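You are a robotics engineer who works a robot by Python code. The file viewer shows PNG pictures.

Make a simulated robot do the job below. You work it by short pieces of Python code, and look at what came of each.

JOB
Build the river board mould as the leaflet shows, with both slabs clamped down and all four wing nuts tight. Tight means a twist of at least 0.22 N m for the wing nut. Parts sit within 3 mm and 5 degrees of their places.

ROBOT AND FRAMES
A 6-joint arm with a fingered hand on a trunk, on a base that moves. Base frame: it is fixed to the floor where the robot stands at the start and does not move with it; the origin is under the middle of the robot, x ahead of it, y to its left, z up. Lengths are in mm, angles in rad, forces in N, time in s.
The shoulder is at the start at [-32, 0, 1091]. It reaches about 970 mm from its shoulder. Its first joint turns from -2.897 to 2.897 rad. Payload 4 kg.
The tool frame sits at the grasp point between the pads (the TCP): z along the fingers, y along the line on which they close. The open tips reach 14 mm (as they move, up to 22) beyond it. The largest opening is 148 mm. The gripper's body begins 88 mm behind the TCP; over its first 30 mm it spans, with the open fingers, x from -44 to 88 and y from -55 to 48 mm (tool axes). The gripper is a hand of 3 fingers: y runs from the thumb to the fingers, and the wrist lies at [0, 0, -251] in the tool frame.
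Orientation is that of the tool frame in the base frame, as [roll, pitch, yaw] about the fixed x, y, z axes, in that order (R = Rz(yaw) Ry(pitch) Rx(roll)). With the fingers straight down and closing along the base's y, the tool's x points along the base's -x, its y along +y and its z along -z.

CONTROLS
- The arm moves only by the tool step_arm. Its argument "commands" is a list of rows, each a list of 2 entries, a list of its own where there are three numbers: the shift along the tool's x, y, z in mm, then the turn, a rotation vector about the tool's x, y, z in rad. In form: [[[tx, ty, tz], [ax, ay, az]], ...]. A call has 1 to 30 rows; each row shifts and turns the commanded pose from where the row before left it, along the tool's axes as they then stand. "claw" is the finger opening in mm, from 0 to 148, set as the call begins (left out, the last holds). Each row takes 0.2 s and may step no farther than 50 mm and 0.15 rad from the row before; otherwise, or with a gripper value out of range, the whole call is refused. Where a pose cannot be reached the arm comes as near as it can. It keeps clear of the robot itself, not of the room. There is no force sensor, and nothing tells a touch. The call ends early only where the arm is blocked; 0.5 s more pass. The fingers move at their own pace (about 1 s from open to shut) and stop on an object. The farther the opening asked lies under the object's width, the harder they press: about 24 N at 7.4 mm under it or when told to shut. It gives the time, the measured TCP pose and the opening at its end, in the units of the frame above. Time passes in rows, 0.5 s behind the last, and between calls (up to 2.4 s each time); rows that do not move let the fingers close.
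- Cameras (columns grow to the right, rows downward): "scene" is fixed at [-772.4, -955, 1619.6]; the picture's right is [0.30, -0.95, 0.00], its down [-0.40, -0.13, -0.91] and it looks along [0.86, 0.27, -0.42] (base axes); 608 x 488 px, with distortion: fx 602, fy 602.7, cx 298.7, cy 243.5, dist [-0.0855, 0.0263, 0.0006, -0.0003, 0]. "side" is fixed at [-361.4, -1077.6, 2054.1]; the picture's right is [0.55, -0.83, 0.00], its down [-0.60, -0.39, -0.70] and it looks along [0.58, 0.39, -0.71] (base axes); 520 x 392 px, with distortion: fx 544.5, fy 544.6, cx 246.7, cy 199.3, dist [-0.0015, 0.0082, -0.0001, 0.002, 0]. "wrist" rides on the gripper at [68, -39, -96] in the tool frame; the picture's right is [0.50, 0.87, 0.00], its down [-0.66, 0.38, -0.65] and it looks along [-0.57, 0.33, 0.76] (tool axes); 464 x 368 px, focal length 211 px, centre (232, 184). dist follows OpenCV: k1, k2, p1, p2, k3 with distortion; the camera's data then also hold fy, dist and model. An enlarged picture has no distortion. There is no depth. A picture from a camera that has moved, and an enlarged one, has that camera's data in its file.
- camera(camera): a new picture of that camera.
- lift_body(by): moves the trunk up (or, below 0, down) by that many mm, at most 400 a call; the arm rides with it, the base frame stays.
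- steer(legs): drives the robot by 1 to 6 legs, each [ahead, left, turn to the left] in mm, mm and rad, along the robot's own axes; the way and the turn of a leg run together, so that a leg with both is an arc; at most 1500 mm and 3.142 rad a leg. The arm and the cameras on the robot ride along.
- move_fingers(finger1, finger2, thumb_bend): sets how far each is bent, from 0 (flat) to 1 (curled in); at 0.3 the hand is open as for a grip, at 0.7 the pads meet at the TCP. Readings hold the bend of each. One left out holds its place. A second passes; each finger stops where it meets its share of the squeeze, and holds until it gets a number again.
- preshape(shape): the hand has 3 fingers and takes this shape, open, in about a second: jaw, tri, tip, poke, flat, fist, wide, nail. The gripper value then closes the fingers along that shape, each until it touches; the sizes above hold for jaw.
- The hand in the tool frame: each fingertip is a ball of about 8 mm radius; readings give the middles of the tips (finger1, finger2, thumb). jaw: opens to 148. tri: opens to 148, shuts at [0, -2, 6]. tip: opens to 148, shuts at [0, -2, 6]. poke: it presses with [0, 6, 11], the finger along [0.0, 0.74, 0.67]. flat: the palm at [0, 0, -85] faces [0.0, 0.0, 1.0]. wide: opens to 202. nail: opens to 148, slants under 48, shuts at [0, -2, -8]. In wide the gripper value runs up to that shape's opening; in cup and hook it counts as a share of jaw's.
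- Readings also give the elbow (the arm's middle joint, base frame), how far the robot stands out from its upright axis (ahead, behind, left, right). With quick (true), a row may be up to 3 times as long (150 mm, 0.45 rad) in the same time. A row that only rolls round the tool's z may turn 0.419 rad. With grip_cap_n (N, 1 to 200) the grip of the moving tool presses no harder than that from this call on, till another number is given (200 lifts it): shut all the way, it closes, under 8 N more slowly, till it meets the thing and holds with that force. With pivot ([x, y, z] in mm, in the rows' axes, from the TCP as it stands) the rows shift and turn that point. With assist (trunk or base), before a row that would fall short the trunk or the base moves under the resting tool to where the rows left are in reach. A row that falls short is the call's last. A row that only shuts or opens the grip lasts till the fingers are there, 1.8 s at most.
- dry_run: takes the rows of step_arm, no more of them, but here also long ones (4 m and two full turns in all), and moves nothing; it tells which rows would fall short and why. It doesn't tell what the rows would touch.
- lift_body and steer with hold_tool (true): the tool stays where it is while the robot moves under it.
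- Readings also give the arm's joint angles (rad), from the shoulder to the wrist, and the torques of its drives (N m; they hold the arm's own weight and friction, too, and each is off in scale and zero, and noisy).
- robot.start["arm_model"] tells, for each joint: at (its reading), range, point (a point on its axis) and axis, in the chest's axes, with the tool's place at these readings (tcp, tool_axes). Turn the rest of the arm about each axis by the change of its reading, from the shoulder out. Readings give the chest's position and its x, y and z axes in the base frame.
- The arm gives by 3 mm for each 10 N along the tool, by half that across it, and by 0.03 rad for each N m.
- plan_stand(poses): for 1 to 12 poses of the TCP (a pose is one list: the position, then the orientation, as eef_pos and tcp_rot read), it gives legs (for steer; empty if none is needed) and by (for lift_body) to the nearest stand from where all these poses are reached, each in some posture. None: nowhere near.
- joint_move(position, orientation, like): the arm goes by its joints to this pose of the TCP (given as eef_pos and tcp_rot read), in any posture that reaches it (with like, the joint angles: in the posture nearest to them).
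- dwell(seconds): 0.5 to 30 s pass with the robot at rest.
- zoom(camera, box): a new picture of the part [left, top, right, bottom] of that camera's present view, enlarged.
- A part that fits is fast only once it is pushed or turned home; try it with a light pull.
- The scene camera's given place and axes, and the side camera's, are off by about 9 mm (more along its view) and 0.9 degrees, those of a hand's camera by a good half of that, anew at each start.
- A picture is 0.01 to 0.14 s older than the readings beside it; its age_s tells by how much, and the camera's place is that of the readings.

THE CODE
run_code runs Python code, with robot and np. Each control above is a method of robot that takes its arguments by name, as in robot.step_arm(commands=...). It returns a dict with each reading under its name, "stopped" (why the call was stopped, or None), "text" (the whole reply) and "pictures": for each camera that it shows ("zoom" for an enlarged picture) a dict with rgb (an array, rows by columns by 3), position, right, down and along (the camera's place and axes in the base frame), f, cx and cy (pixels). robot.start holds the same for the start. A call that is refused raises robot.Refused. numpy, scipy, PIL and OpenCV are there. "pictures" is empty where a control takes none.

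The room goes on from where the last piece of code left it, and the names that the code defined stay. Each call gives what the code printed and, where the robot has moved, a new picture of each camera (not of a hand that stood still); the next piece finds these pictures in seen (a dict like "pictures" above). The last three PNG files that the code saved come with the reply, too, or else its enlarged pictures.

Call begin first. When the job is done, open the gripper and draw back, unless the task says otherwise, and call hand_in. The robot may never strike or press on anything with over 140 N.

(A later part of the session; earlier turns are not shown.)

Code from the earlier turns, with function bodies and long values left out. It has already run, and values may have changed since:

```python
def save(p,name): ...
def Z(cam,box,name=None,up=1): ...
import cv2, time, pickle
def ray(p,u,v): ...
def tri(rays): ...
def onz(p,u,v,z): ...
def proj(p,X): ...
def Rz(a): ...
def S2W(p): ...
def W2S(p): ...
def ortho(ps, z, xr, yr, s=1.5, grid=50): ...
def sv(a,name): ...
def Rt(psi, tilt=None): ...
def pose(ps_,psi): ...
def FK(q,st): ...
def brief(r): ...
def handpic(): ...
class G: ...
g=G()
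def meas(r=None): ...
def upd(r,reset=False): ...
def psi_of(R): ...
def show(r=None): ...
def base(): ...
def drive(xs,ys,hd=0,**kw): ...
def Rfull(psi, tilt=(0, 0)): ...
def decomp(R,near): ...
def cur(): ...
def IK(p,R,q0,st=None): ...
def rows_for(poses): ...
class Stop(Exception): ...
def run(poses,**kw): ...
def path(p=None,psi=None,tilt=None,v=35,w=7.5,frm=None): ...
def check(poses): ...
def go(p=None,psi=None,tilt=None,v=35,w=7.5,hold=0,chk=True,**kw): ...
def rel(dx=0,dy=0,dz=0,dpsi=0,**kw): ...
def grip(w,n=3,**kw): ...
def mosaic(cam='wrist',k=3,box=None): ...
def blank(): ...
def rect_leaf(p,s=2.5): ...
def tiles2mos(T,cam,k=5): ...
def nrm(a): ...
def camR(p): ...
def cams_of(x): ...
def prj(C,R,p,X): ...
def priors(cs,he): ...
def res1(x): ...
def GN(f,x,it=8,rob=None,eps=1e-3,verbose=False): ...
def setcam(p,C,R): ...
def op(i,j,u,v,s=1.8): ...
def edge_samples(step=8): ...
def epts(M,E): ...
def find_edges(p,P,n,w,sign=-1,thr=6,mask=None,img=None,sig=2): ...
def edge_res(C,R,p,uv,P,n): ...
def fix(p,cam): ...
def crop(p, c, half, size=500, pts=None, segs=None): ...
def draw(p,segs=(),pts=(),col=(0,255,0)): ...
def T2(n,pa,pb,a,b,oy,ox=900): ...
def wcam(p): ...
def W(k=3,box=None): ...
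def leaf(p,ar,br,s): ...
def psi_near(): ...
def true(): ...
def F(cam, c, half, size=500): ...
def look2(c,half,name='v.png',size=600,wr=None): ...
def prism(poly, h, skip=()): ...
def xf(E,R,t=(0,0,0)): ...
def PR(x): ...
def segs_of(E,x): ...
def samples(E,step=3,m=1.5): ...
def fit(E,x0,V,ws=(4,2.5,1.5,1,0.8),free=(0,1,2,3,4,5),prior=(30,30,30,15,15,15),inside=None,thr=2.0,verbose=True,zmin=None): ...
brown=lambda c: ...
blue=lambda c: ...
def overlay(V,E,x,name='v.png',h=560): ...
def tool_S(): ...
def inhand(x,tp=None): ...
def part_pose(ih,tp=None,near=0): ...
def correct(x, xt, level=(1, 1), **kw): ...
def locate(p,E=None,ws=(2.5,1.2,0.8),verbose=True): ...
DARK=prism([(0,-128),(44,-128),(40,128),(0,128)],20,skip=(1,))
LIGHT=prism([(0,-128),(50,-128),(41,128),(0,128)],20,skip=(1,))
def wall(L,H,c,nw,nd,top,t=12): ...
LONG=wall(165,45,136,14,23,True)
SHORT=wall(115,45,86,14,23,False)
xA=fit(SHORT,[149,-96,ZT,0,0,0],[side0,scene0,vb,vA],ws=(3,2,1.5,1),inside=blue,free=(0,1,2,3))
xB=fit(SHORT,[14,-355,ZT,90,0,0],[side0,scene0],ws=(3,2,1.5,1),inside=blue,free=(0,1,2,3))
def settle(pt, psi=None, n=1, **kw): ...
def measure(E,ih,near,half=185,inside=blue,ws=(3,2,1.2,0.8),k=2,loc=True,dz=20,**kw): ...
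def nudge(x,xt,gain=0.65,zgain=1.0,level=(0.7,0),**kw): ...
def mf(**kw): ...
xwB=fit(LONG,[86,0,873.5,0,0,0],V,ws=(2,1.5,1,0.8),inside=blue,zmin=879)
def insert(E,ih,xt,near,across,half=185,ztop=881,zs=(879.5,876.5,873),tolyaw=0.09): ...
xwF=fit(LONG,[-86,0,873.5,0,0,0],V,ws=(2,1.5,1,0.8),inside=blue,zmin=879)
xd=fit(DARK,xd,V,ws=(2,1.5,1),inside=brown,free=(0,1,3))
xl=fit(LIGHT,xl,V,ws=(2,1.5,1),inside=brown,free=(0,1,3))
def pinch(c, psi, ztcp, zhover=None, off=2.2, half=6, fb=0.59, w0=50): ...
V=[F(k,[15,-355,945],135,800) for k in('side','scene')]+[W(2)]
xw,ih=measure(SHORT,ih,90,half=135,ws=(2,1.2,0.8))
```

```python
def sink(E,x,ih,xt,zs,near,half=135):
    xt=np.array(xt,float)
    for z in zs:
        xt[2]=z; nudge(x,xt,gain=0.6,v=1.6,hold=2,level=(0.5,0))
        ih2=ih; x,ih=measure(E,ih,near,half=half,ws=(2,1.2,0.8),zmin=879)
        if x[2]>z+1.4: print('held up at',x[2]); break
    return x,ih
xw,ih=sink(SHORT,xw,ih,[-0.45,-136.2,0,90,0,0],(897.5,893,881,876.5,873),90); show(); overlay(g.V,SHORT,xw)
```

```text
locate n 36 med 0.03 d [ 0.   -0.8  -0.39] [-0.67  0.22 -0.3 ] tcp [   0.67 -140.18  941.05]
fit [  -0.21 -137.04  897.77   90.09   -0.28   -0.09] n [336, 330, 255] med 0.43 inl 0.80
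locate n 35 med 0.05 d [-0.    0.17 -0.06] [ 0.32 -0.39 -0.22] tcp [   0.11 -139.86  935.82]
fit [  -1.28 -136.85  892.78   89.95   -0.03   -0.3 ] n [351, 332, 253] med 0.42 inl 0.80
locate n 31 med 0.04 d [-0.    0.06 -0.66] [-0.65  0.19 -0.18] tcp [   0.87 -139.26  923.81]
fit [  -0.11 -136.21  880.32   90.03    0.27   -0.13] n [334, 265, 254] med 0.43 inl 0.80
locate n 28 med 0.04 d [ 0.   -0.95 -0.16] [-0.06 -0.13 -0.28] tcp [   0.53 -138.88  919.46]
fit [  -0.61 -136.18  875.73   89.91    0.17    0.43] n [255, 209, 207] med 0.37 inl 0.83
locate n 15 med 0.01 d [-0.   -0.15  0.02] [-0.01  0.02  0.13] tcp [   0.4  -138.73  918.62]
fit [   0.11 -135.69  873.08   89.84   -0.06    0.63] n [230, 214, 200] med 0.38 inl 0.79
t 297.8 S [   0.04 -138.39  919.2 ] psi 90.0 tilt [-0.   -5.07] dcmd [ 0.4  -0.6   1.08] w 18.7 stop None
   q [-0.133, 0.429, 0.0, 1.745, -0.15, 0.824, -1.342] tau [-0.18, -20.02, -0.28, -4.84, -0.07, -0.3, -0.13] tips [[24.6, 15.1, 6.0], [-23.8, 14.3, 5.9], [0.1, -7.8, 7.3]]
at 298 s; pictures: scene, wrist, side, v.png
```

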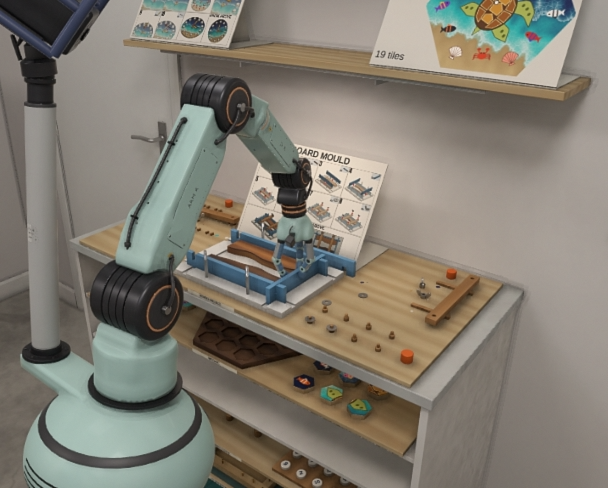

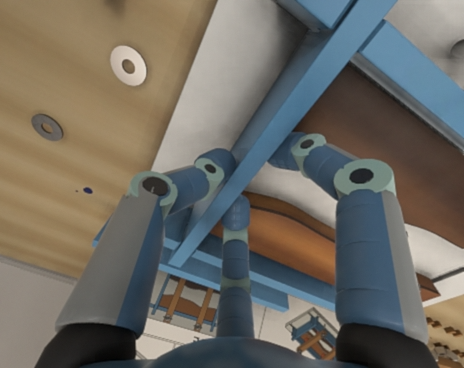

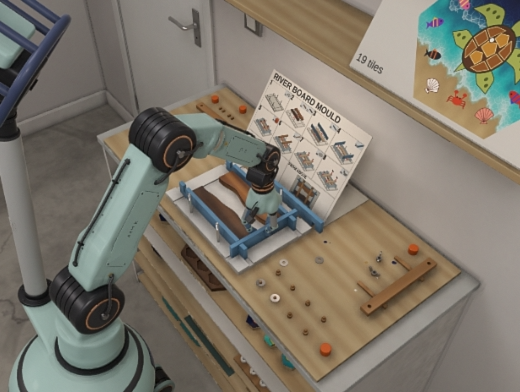

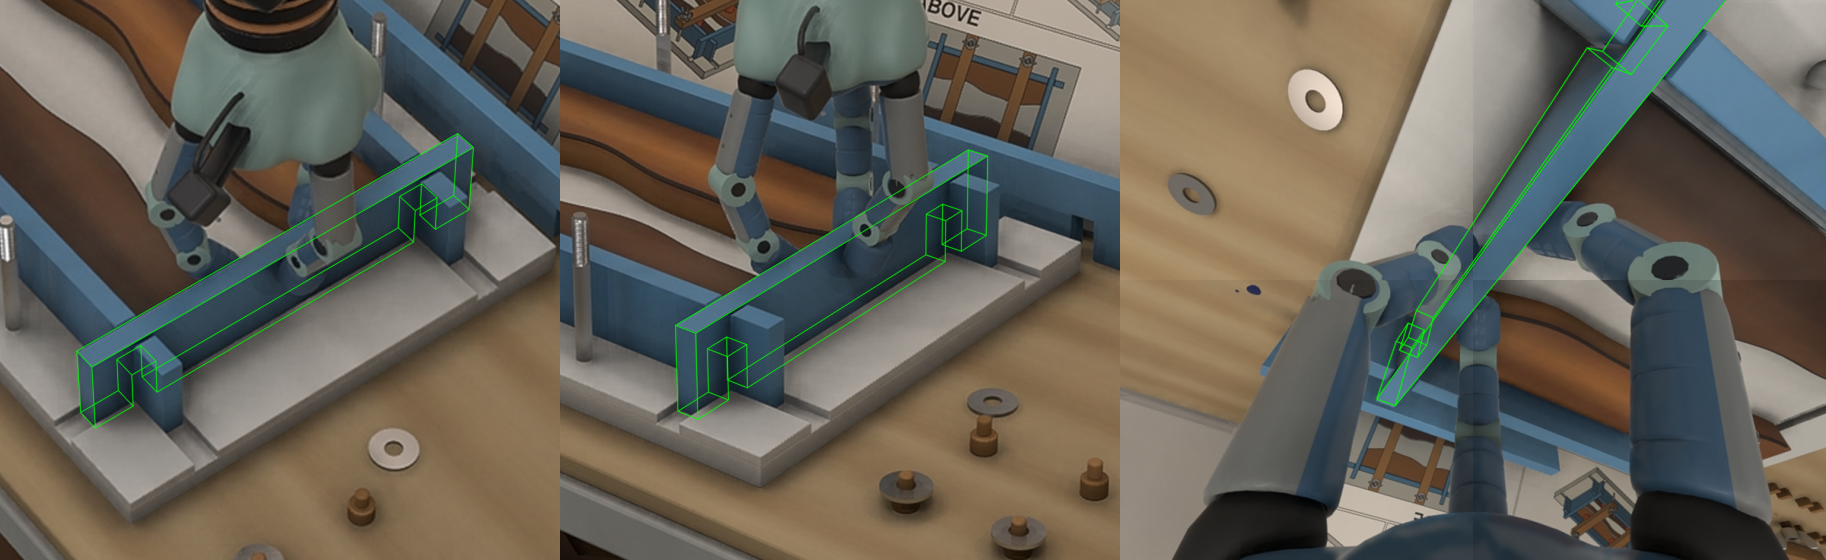

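```python
rel(dz=-0.5,hold=1)
mf(finger1=0.52,finger2=0.52,thumb_bend=0.63); upd(robot.dwell(seconds=0.5))
rel(dy=2,v=2); rel(dz=30,v=6); go([0,-140,1000],90,(0,0),claw=45,hold=1)
go([-20,-230,1000],120,hold=3); show()
w=W(3); c=W2S(w['tp'])+[0,0,30]
fa,fb=F('side',c,80,700),F('scene',c,80,700)
sv(np.hstack([fa['rgb'],fb['rgb']]),'v.png'); sv(w['rgb'][300:800,150:1250],'v2.png')
```

```text
bend [0.52, 0.52, 0.64] [[34.8, 20.3, 6.3], [-35.3, 20.8, 5.5], [-0.3, -21.4, 6.9]] None
t 304.0 S [ -20.52 -231.48  999.7 ] psi 120.1 tilt [ 0.07 -0.  ] dcmd [-0.52 -1.48 -0.3 ] w 44.9 stop None
   q [0.106, 0.258, 0.0, 1.756, 0.024, 0.967, -2.218] tau [0.03, -17.53, -0.33, -5.62, -0.09, -0.33, -0.08] tips [[26.9, 15.2, 6.6], [-25.3, 15.5, 5.5], [0.4, -30.7, 5.4]]
at 304 s; pictures: scene, wrist, side, v.png, v2.png
```

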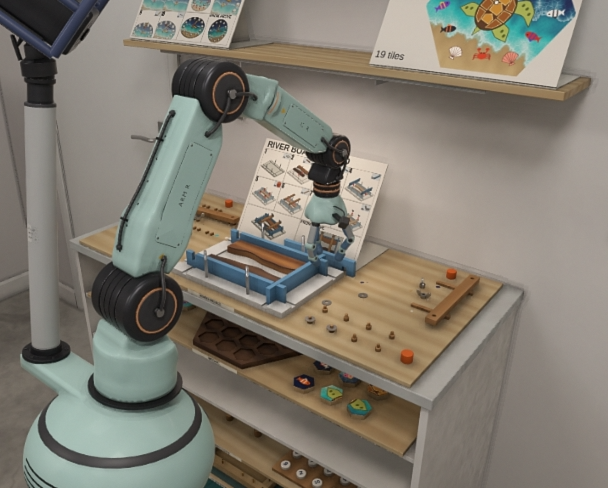

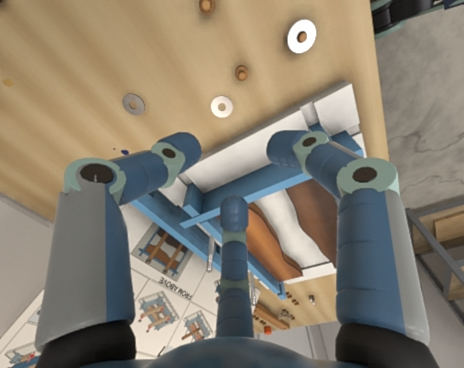

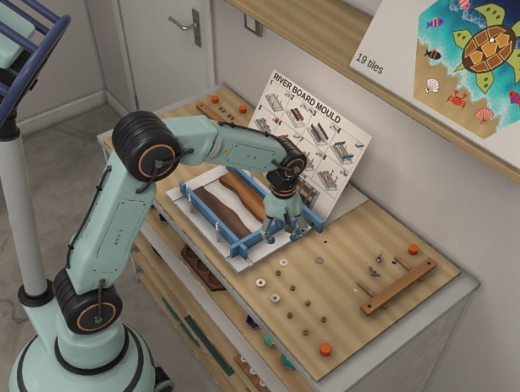

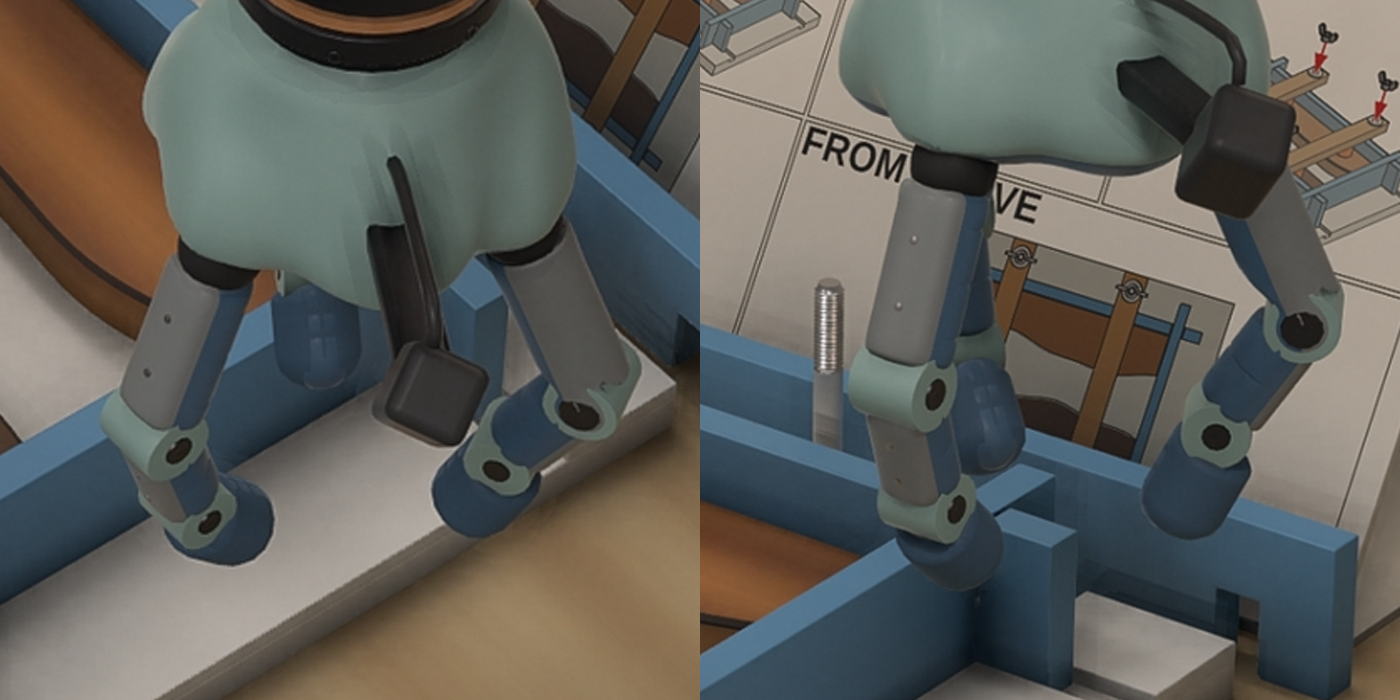

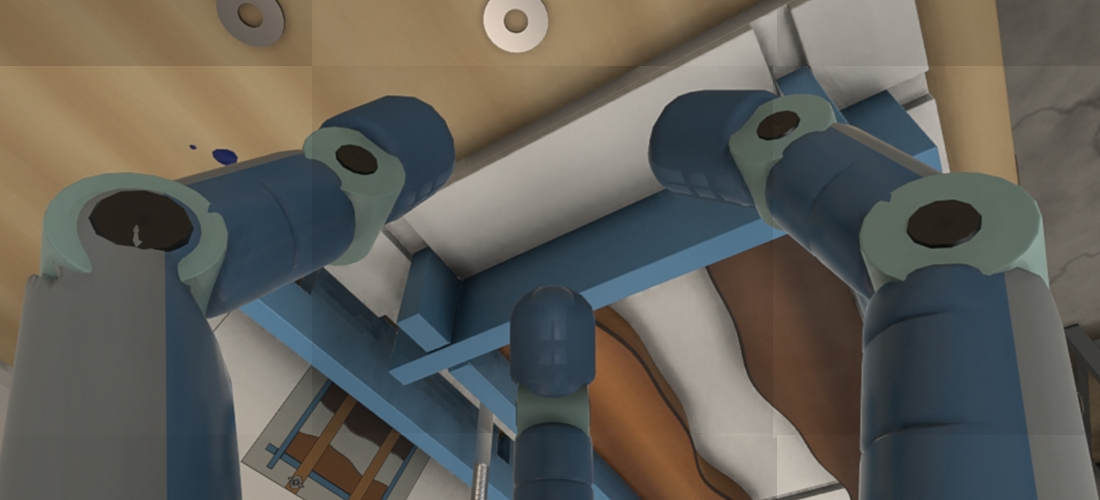

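```python
caps={'thumb PIP':[(577,415),(601,329),(141,222)],'thumb DIP':[(495,470),(516,437),(357,159)],'f1 PIP':[(179,450),(235,396),(944,223)],'f1 DIP':[(209,521),(257,510),(778,125)]}
for n,(a,b,c) in caps.items():
    X,e=tri([ray(fa,*a),ray(fb,*b),ray(w,c[0]+150,c[1]+300)]); t=w['tR'].T@(X-w['tp'])
    an=np.radians(-90 if 'thumb' in n else 30); print(n,t,'r %.1f side %.1f'%(t[0]*np.cos(an)+t[1]*np.sin(an),-t[0]*np.sin(an)+t[1]*np.cos(an)),np.array(e))
def T2W(p,t): return p['tp']+p['tR']@np.array(t,float)
def circ(im,p,X,r,col=(0,255,0)):
    d=X-p['position']; d/=np.linalg.norm(d); a=np.cross(d,[0.3,0.2,1]); a/=np.linalg.norm(a); b=np.cross(d,a); t=np.linspace(0,2*np.pi,60)
    u=proj(p,X+r*(np.cos(t)[:,None]*a+np.sin(t)[:,None]*b))-0.5; cv2.polylines(im,[(u*16).astype(np.int32)],True,col,1,cv2.LINE_AA,4)
im=w['rgb'].copy(); ib=fb['rgb'].copy()
for t in [[26.4,15.25,6],[-26.4,15.25,6],[0,-30.5,6]]: circ(im,w,T2W(w,t),8); circ(ib,fb,T2W(w,t),8)
sv(np.hstack([cv2.resize(im[350:750,400:1000],(1050,700)),ib]),'v.png')
```

```text
thumb PIP [ 10.65 -57.55 -44.36] r 57.6 side 10.7 [0.05 0.55 0.6 ]
thumb DIP [  8.56 -39.38 -14.86] r 39.4 side 8.6 [0.34 0.39 0.71]
f1 PIP [ 52.55  21.23 -41.73] r 56.1 side -7.9 [0.09 0.13 0.2 ]
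f1 DIP [43.47 16.63 -9.32] r 46.0 side -7.3 [0.36 0.22 0.5 ]
at 304 s; pictures: v.png
```

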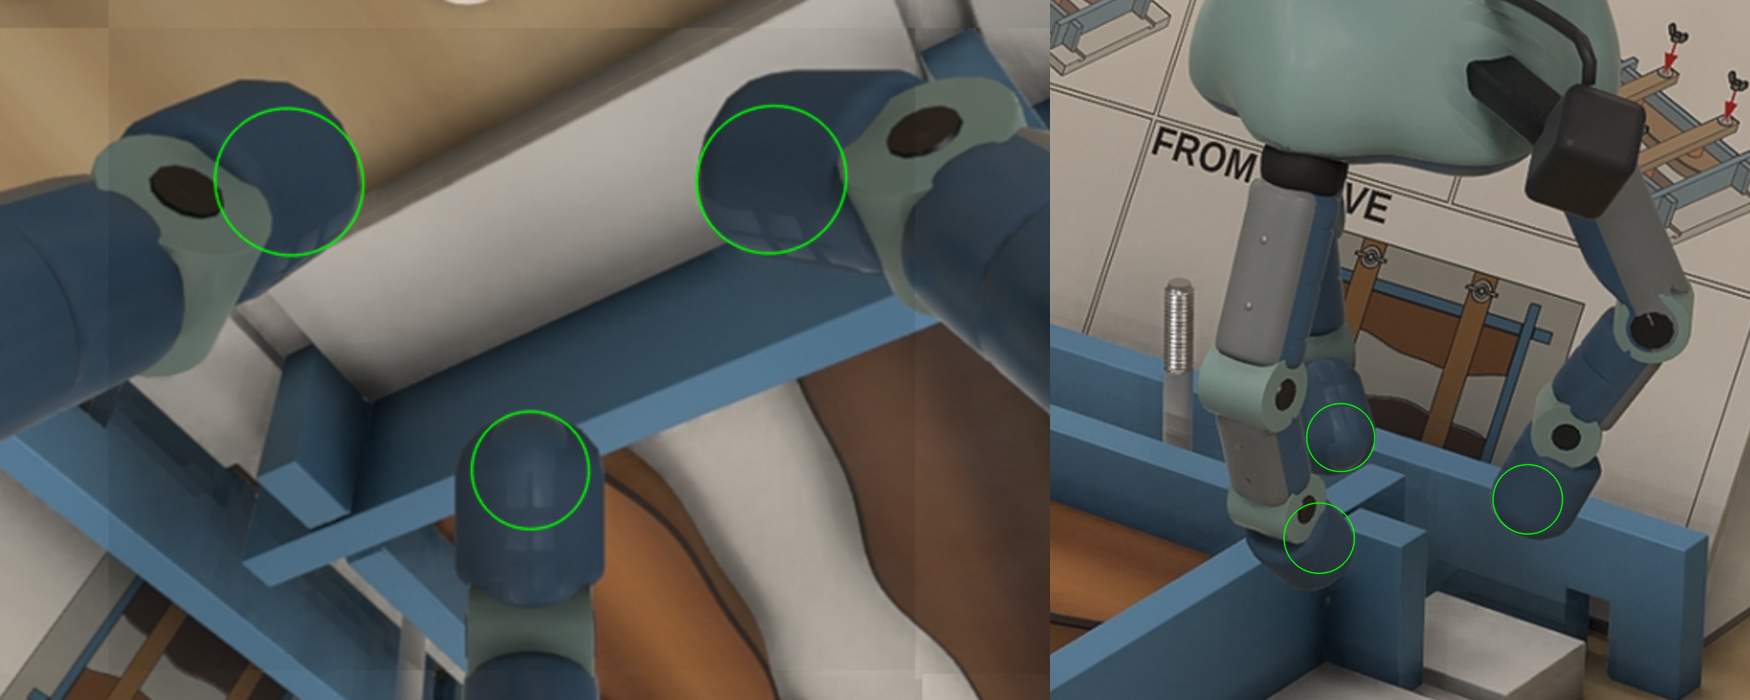

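```python
go([-40,-150,1010],20)
drive(-478,30,0)
go([60,-96,1005],0.5,(0,0),claw=50); mf(thumb_bend=0.64)
go([148,-96,985],hold=1); go([148,-96,930],v=10,hold=2); show()
V=[F(k,[148,-96,900],135,800) for k in('side','scene')]+[W(2)]
xA=fit(SHORT,xA,V,ws=(2,1.5,1),inside=blue,free=(0,1,3)); print(true()); overlay(V,SHORT,xA)
```

```text
base [-471.66   30.23   -0.05] None [498.0, 297.0, 363.0, 260.0]
bend [0.57, 0.57, 0.64] [[27.6, 15.5, 6.8], [-28.6, 16.4, 6.6], [-0.1, -19.3, 5.6]] None
t 315.3 S [149.77 -94.41 929.4 ] psi 0.6 tilt [0.15 0.06] dcmd [ 1.77  1.59 -0.6 ] w 30.6 stop None
   q [0.19, 0.815, 0.0, 0.963, 0.033, 1.204, -0.213] tau [0.71, -26.01, -0.37, -5.95, -0.01, -0.38, -0.12] tips [[27.6, 15.5, 6.8], [-28.6, 16.4, 6.6], [-0.1, -19.3, 5.6]]
fit [148.59 -95.8  861.48   0.5    0.     0.  ] n [279, 267, 180] med 0.75 inl 0.62
(array([150.5 , -94.57, 929.49]), np.float64(0.6192086816721201), array([ 0.15, -0.  ]))
at 315 s; pictures: scene, wrist, side, v.png
```

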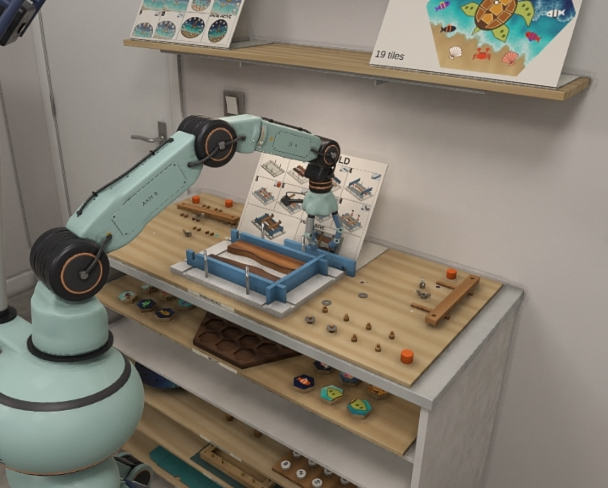

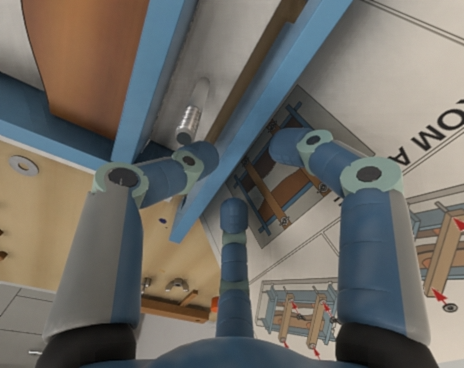

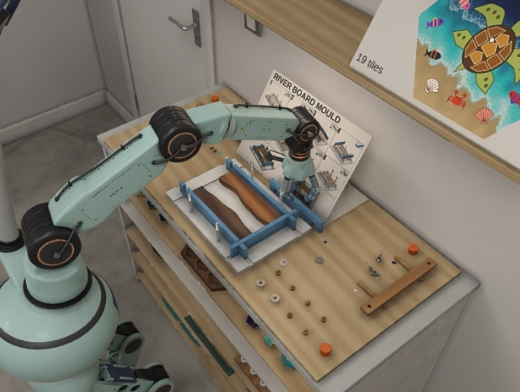

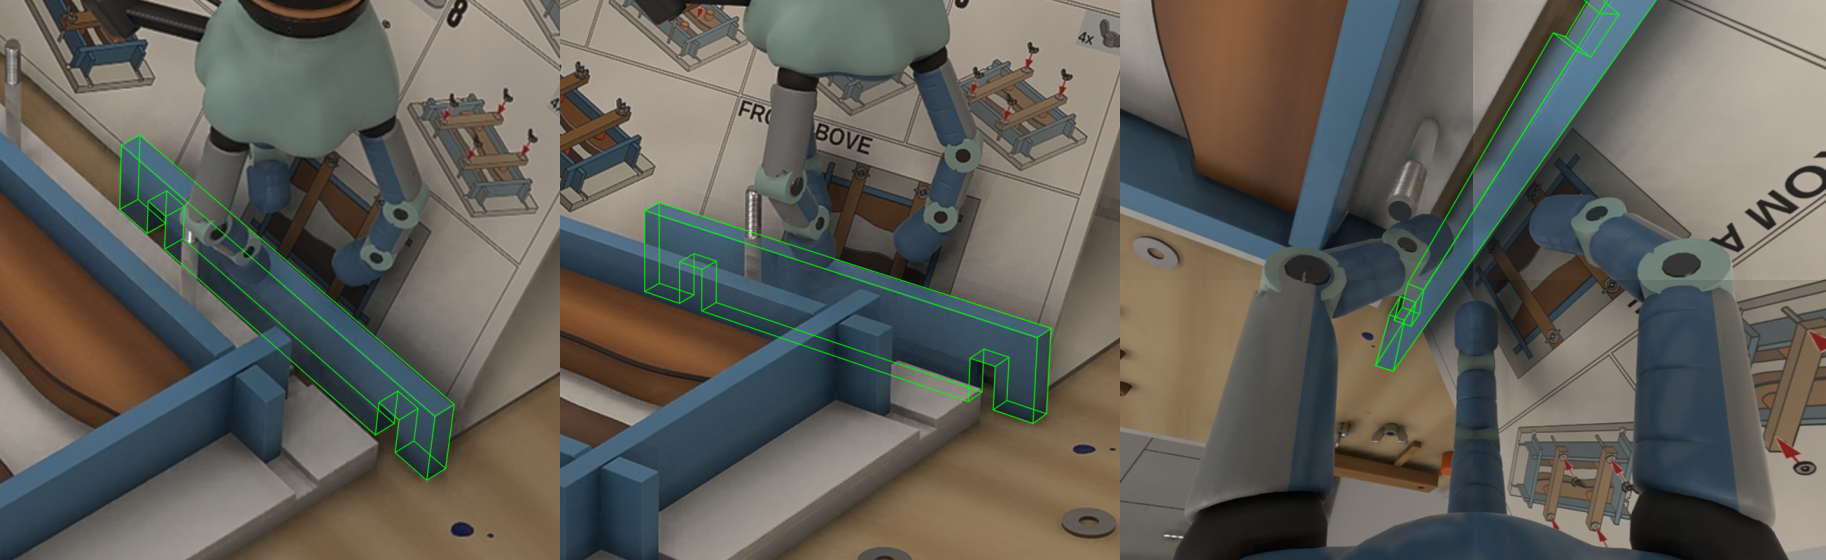

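```python
rel(-0.7,-1.2,-25,v=5,hold=1); p,s,t=true(); print(p,s)
rel(146.2-p[0],0,0.5*(904.3-p[2]),v=2,hold=1); print(true())
mf(finger1=0.59,finger2=0.59,thumb_bend=0.76); upd(robot.dwell(seconds=1)); show()
rel(dz=12,v=4,hold=1); rel(dz=50,v=8,hold=2); show()
V=[F(k,[148,-96,945],135,800) for k in('side','scene')]+[W(2)]
xw=fit(SHORT,[149.5,-96,923.5,0.5,0,0],V,ws=(6,4,2.5,1.5,1),inside=blue); ih=inhand(xw); overlay(V,SHORT,xw)
```

```text
[148.03 -95.45 904.28] 0.5942218520995368
(array([146.36, -96.56, 906.17]), np.float64(0.6379244477803638), array([ 0.2 , -0.03]))
bend [0.58, 0.58, 0.7] [[25.3, 15.9, 7.2], [-25.4, 16.6, 6.7], [0.5, -7.5, 5.7]] None
t 319.8 S [146.17 -96.54 906.  ] psi 0.6 tilt [0.26 0.06] dcmd [0.71 0.66 0.99] w 18.9 stop None
   q [0.192, 0.829, 0.0, 1.009, 0.033, 1.145, -0.216] tau [0.64, -24.01, -0.38, -5.54, 0.02, -0.52, -0.12] tips [[25.6, 14.6, 6.7], [-24.8, 14.6, 6.2], [0.5, -8.7, 6.1]]
t 322.6 S [146.49 -96.53 966.7 ] psi 0.6 tilt [0.15 0.06] dcmd [ 1.02  0.67 -0.31] w 18.8 stop None
   q [0.194, 0.775, 0.0, 0.934, 0.033, 1.274, -0.215] tau [0.66, -25.65, -0.31, -7.07, 0.01, -0.3, -0.13] tips [[25.6, 14.6, 6.7], [-24.9, 14.2, 5.5], [0.5, -8.7, 6.1]]
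fit [151.85 -96.46 922.33   0.1   -0.14  -2.41] n [362, 373, 268] med 0.45 inl 0.83
at 323 s; pictures: scene, wrist, side, v.png
```

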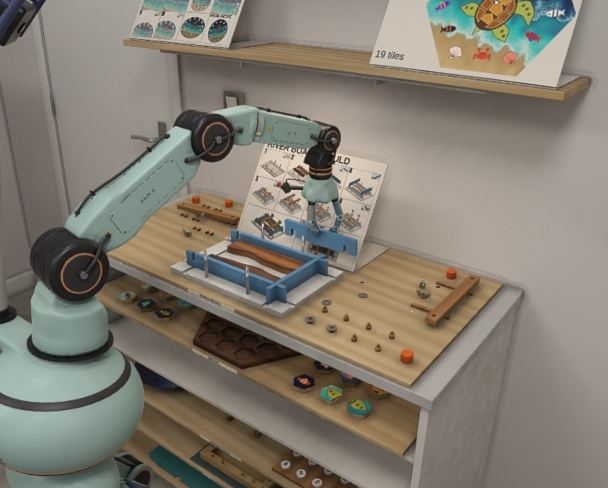

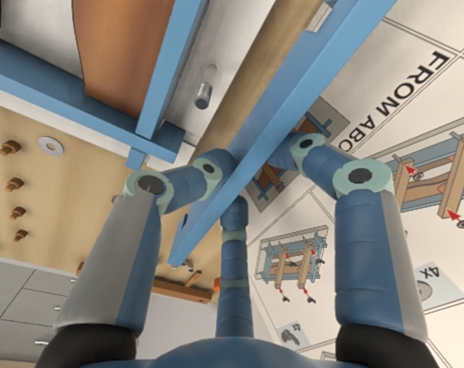

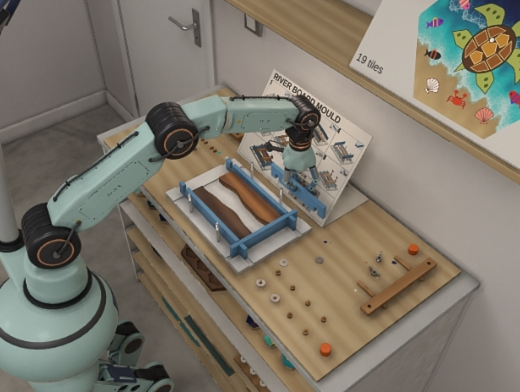

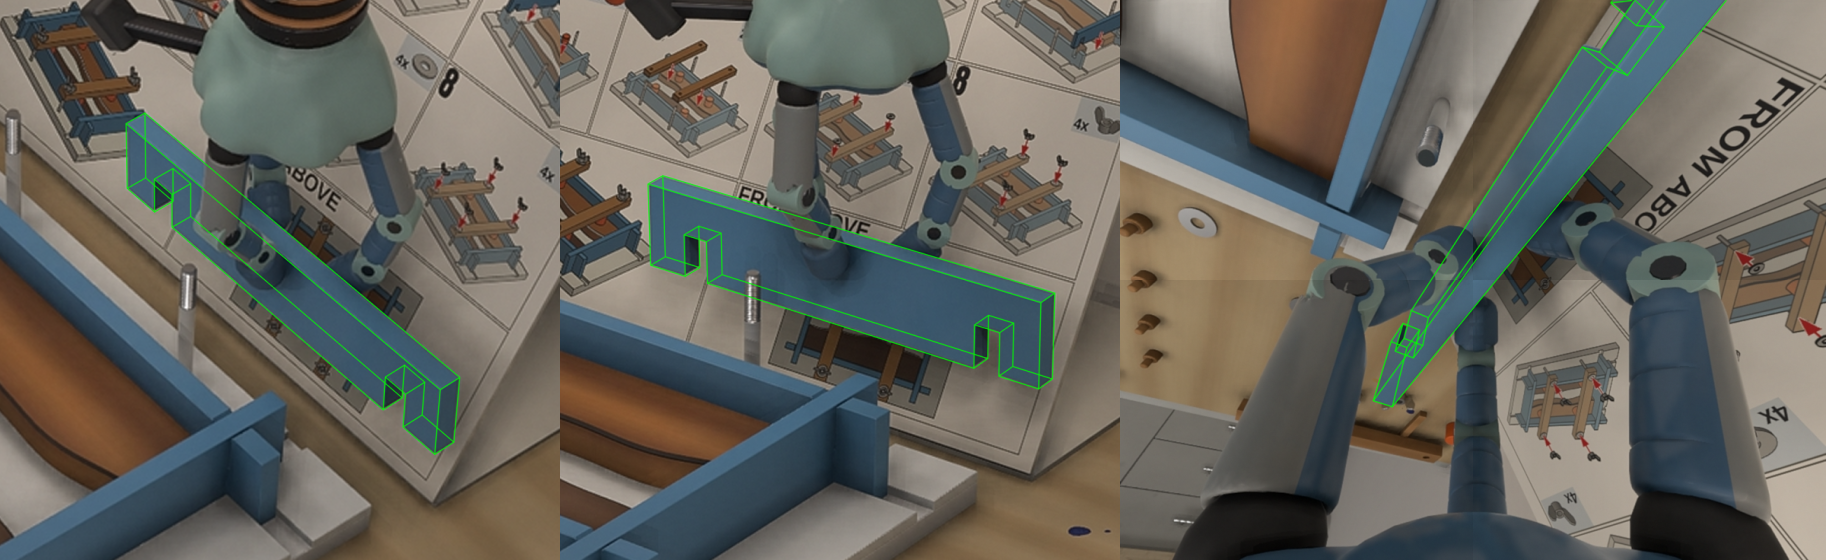

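```python
go([146,-96,1015],v=12); go([40,-60,1015],v=18); go([0,133,1015],90.4,v=18,w=4,hold=1)
xw=part_pose(ih,near=90); correct(xw,[-0.45,135.9,940,90,0,0],v=10,w=2,hold=1)
xw=part_pose(ih,near=90); correct(xw,[-0.45,135.9,923,90,0,0],v=8,hold=2)
xw,ih=measure(SHORT,ih,90,half=135)
nudge(xw,[-0.45,135.9,902,90,0,0],gain=0.85,level=(0.9,0.9),v=4,hold=2)
xw,ih=measure(SHORT,ih,90,half=135,ws=(2,1.2,0.8)); show(); overlay(g.V,SHORT,xw)
```

```text
locate n 24 med 0.04 d [-0.08  0.23 -0.19] [ 0.11  0.29 -0.5 ] tcp [ -0.85 133.71 966.42]
fit [ -0.86 135.48 918.    89.99  -0.31  -0.22] n [365, 357, 269] med 0.41 inl 0.85
locate n 15 med 0.03 d [ 0.   -0.15 -0.08] [-0.02  0.08 -0.13] tcp [ -0.77 132.52 951.51]
fit [ -1.17 134.16 902.48  90.01  -0.03   0.2 ] n [329, 340, 264] med 0.50 inl 0.79
t 334.5 S [ -0.68 133.1  951.9 ] psi 90.3 tilt [-0.73 -2.21] dcmd [0.65 0.05 1.52] w 17.0 stop None
   q [-0.234, 0.393, 0.0, 1.696, -0.091, 0.918, -1.292] tau [-0.54, -20.05, -0.36, -5.29, -0.02, -0.21, -0.13] tips [[23.8, 13.9, 5.9], [-24.2, 12.8, 5.6], [-0.2, -9.5, 7.2]]
at 335 s; pictures: scene, wrist, side, v.png
```

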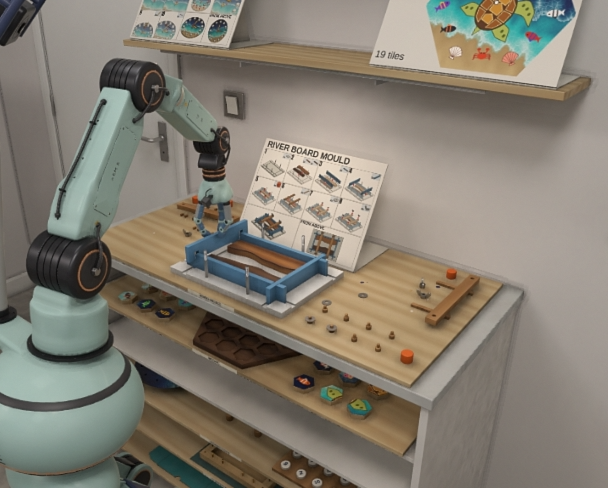

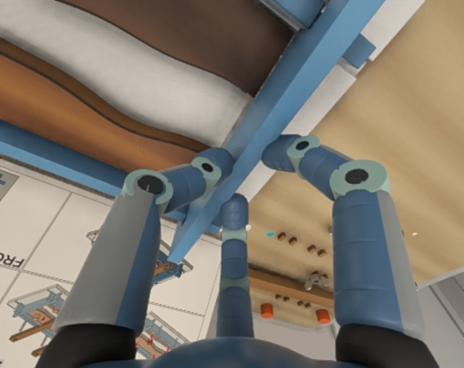

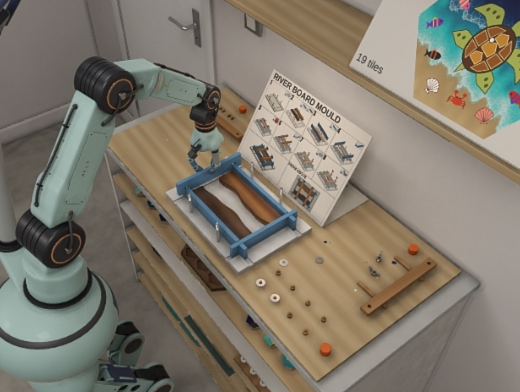

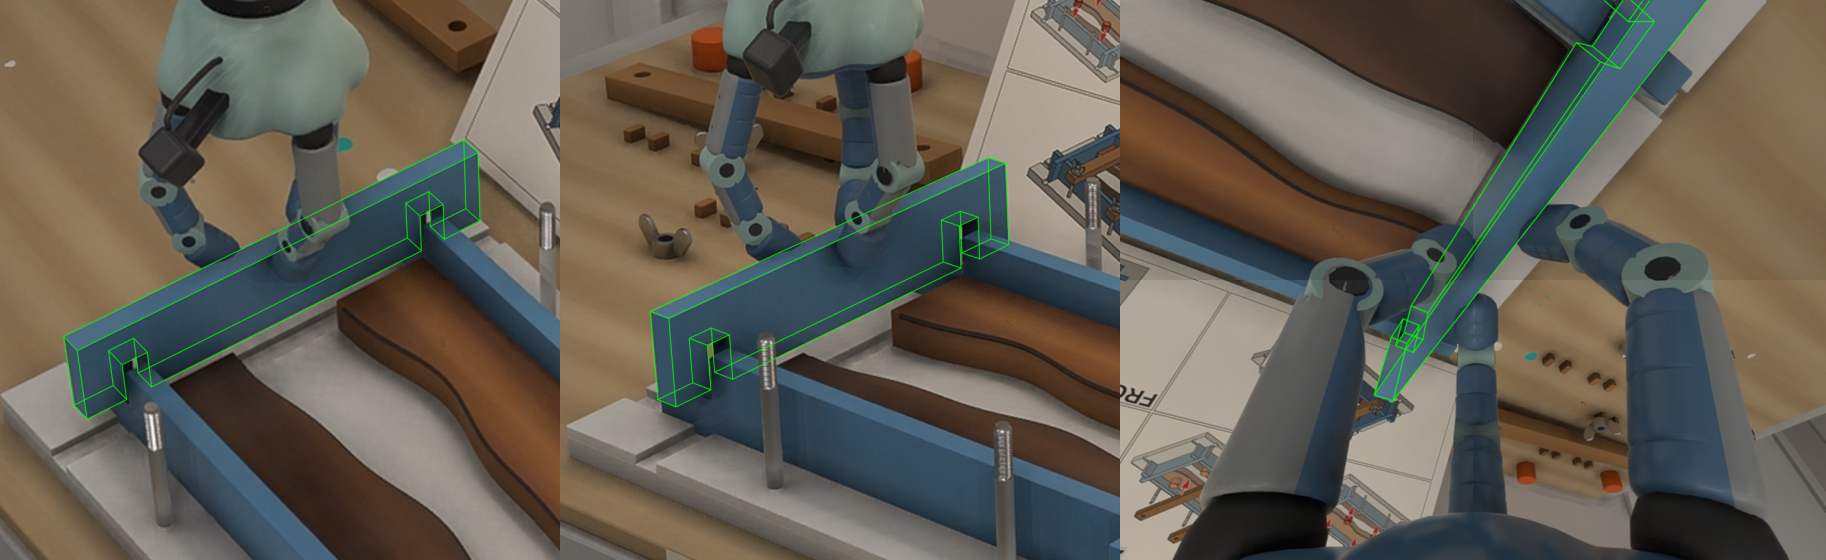

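```python
nudge(xw,[-0.45,135.9,899,90,0,0],gain=0.75,level=(0,0),v=2,hold=1)
xw,ih=measure(SHORT,ih,90,half=135,ws=(3,2,1.2,0.8))
xw,ih=sink(SHORT,xw,ih,[-0.45,135.9,0,90,0,0],(892,881,876,873),90); show(); overlay(g.V,SHORT,xw)
```

```text
locate n 17 med 0.03 d [ 0.01 -0.07 -0.04] [-0.15 -0.36  0.72] tcp [ -0.39 134.18 947.87]
fit [ -0.76 135.66 899.13  89.92   0.06   0.33] n [332, 336, 262] med 0.60 inl 0.72
locate n 18 med 0.03 d [0.18 0.28 0.15] [-0.02 -0.27  0.37] tcp [  0.41 133.63 939.6 ]
fit [ -0.07 135.39 890.55  89.95   0.21   0.08] n [301, 310, 242] med 0.41 inl 0.79
locate n 17 med 0.02 d [0.25 0.32 0.17] [ 0.07 -0.03 -0.1 ] tcp [  0.43 134.24 929.72]
fit [ -0.03 136.13 880.86  89.98   0.14  -0.14] n [263, 247, 223] med 0.44 inl 0.79
locate n 17 med 0.02 d [-0.35  0.01 -0.37] [ 0.03  0.2  -0.04] tcp [ -0.99 134.52 925.9 ]
fit [ -0.36 135.93 876.17  89.96   0.11   0.77] n [210, 199, 199] med 0.30 inl 0.82
locate n 17 med 0.02 d [ 0.31 -0.05 -0.06] [ 0.02  0.1  -0.28] tcp [ -0.31 134.13 923.21]
fit [ -0.43 135.45 873.71  89.91  -0.06   0.85] n [217, 194, 183] med 0.30 inl 0.83
t 340.8 S [ -1.24 134.39 923.4 ] psi 90.3 tilt [-0.1  -2.44] dcmd [ 0.11 -0.27  1.2 ] w 16.9 stop None
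   q [-0.237, 0.433, 0.0, 1.726, -0.103, 0.84, -1.276] tau [-0.4, -19.21, -0.29, -4.95, -0.04, -0.14, -0.15] tips [[22.0, 14.1, 5.7], [-24.2, 12.8, 5.6], [-0.2, -9.5, 7.2]]
at 341 s; pictures: scene, wrist, side, v.png
```

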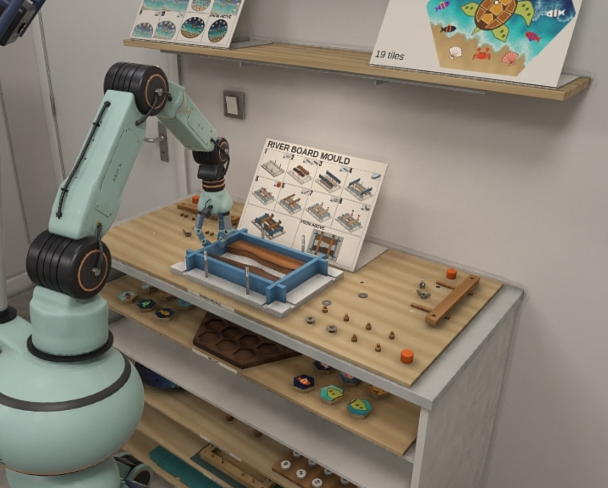

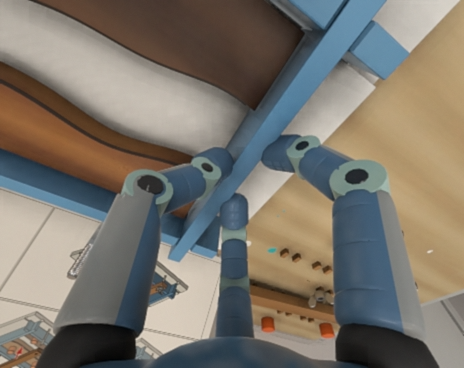

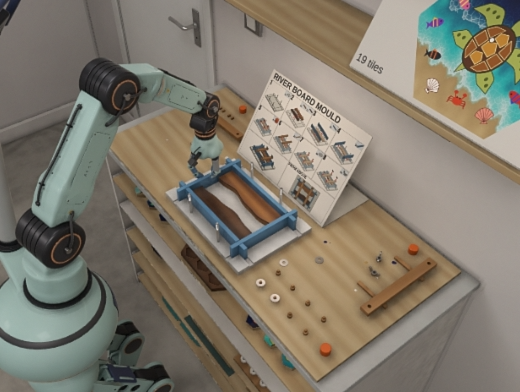

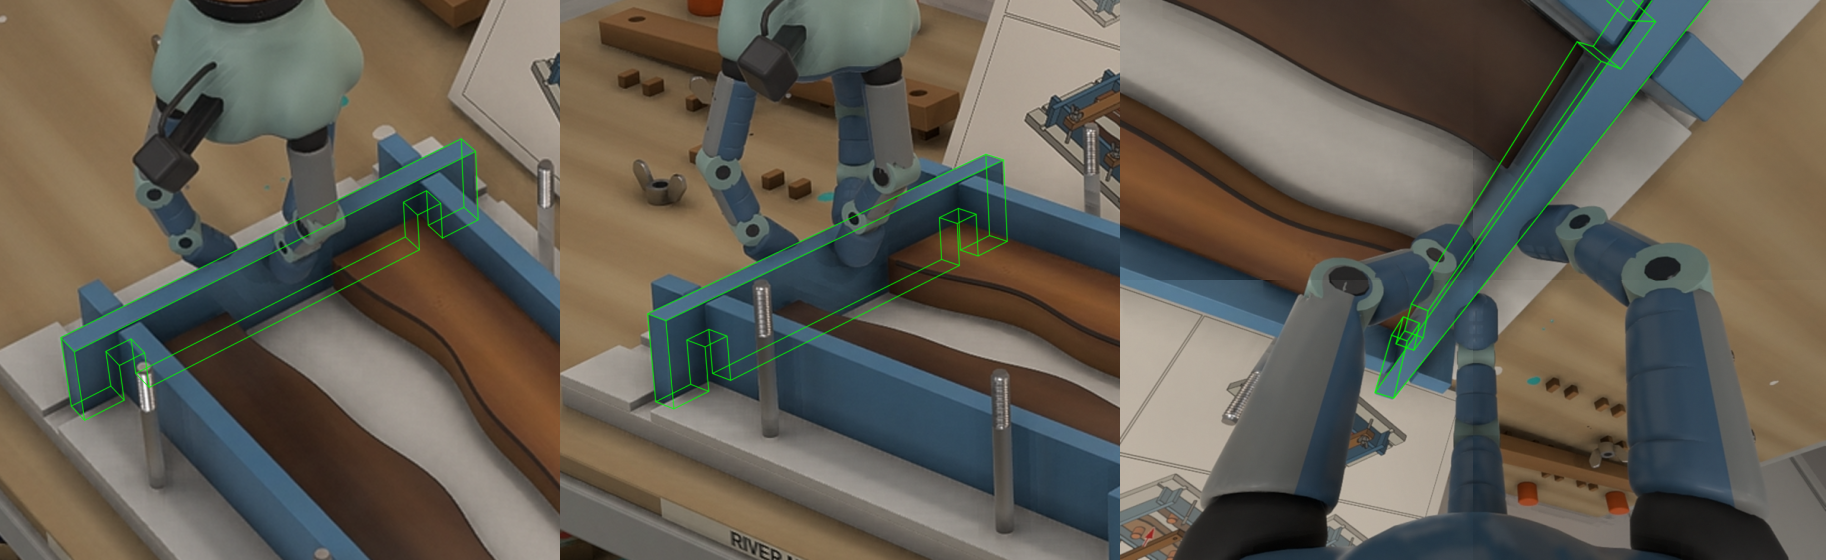

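```python
mf(finger1=0.52,finger2=0.52,thumb_bend=0.63); upd(robot.dwell(seconds=0.5))
rel(dy=2,v=2); rel(dz=30,v=6); go([0,90,1020],-30,(0,0),claw=148,hold=2); va=locate(W(3))
go([0,-90,1020],150,hold=2); vb=locate(W(3))
go([-90,0,1020],60,hold=2); vc=locate(W(3))
go([-250,150,1030],60,hold=1)
V=[mosaic('side',5,(160,140,330,280)),mosaic('scene',5,(165,205,345,325))]; V=[fix(v,v['cam']) for v in V]+[va,vb,vc]
kw=dict(ws=(1.5,1,0.8),inside=blue,zmin=897)
xwF=fit(LONG,xwF,V,**kw); xwB=fit(LONG,xwB,V,**kw); xwL=fit(SHORT,[-0.4,135.7,873.5,90,0,0],V,**kw); xwR=fit(SHORT,[0,-136,873.5,90,0,0],V,**kw)
sv(np.hstack([ortho([v],898.5,(-140,140),(-195,195),2.3) for v in (va,vb)]),'v.png')
```

```text
bend [0.52, 0.52, 0.63] [[35.0, 19.6, 6.2], [-35.1, 21.2, 5.9], [-0.3, -20.6, 6.1]] None
locate n 67 med 0.02 d [-0.31  0.58  0.02] [-0.58 -0.18 -0.03] tcp [   1.73   90.03 1019.7 ]
locate n 65 med 0.02 d [-0.53  0.06  0.55] [ 1.15 -0.7   1.5 ] tcp [   1.51  -91.4  1019.19]
locate n 82 med 0.03 d [-0.57  0.3  -1.2 ] [ 0.28 -0.87 -0.43] tcp [ -89.31   -0.26 1019.01]
fit [-85.53   0.23 873.7   -0.05  -0.02  -1.25] n [364, 347, 344, 351, 196] med 0.43 inl 0.79
fit [ 85.54  -0.2  873.31  -0.02   0.04   0.49] n [361, 360, 346, 349, 344] med 0.34 inl 0.84
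fit [ -0.76 135.03 873.61  89.97   0.03   0.98] n [188, 185, 172, 167, 161] med 0.30 inl 0.88
fit [  -0.41 -137.39  873.61   89.97    0.04    1.24] n [189, 188, 164, 172, 161] med 0.30 inl 0.85
at 359 s; pictures: scene, wrist, side, v.png
```

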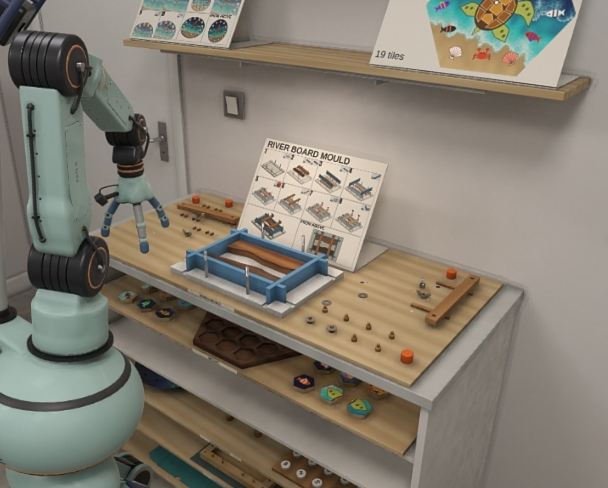

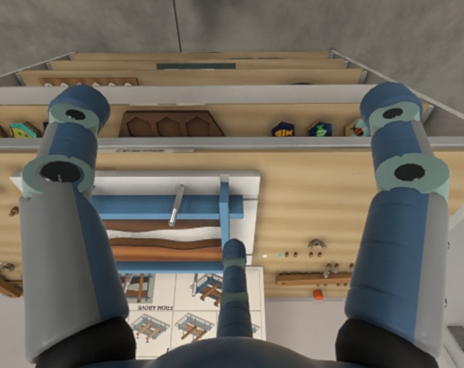

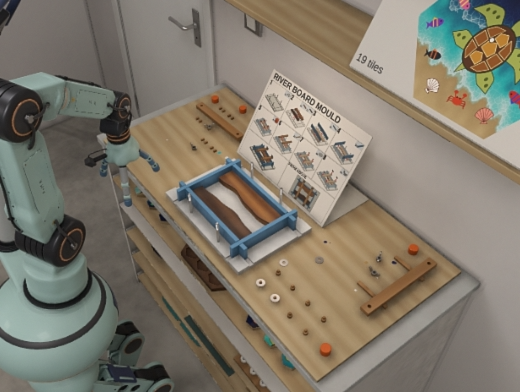

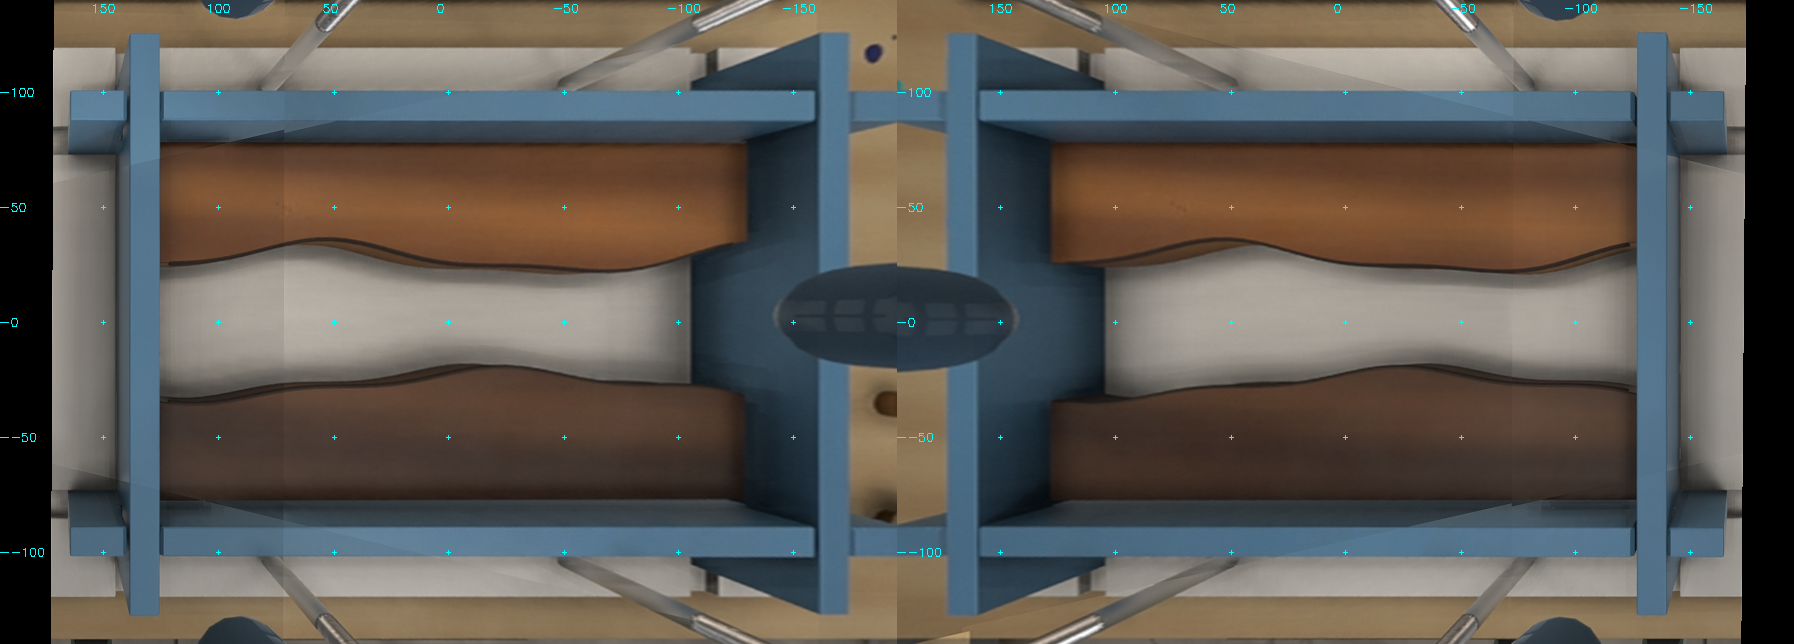

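```python
go([-45,-3,1000],60,claw=12); go([-45,-3,925],v=15,hold=2)
p,s,t=true(); print(p)
rel(-45-p[0],-3-p[1],911.3-p[2],v=3,hold=2); show()
rel(dx=-2.2,dy=0.3,v=0.8,hold=2); show()
rel(dz=20,v=4); go([0,90,1020],-30,(0,0),claw=148,hold=2); va=locate(W(3))
sv(ortho([va],898.5,(-100,100),(-140,140),4,grid=20),'v.png')
xd=fit(DARK,xd-[1,0,0,0,0,0],[va],ws=(2,1.5,1),inside=brown,free=(0,1,3),zmin=897)
```

```text
[-42.59  -3.51 923.18]
t 363.8 S [-44.36  -1.77 914.9 ] psi 60.1 tilt [0.19 0.33] dcmd [3.04 0.72 1.78] w 12.3 stop None
   q [0.07, 0.326, 0.0, 1.946, 0.023, 0.707, -1.14] tau [-0.23, -16.01, -0.39, -3.11, 0.1, -0.18, -0.09] tips [[11.9, 7.2, 6.1], [-11.9, 6.6, 6.3], [-0.4, -14.2, 6.0]]
t 365.1 S [-47.51  -2.78 914.4 ] psi 60.1 tilt [0.23 0.17] dcmd [ 2.1  -0.59  1.28] w 13.0 stop None
   q [0.072, 0.319, 0.0, 1.958, 0.024, 0.702, -1.141] tau [0.16, -15.3, -0.33, -3.25, -0.03, 0.05, -0.1] tips [[12.2, 6.2, 6.3], [-11.9, 6.6, 6.3], [-0.4, -14.2, 6.0]]
locate n 67 med 0.02 d [-0.45  0.15 -0.06] [-1.06  0.39  0.58] tcp [   0.4    89.94 1019.88]
fit [-77.21  -0.86 878.5    0.13   0.     0.  ] n [96] med 0.19 inl 0.99
at 369 s; pictures: scene, wrist, side, v.png
```

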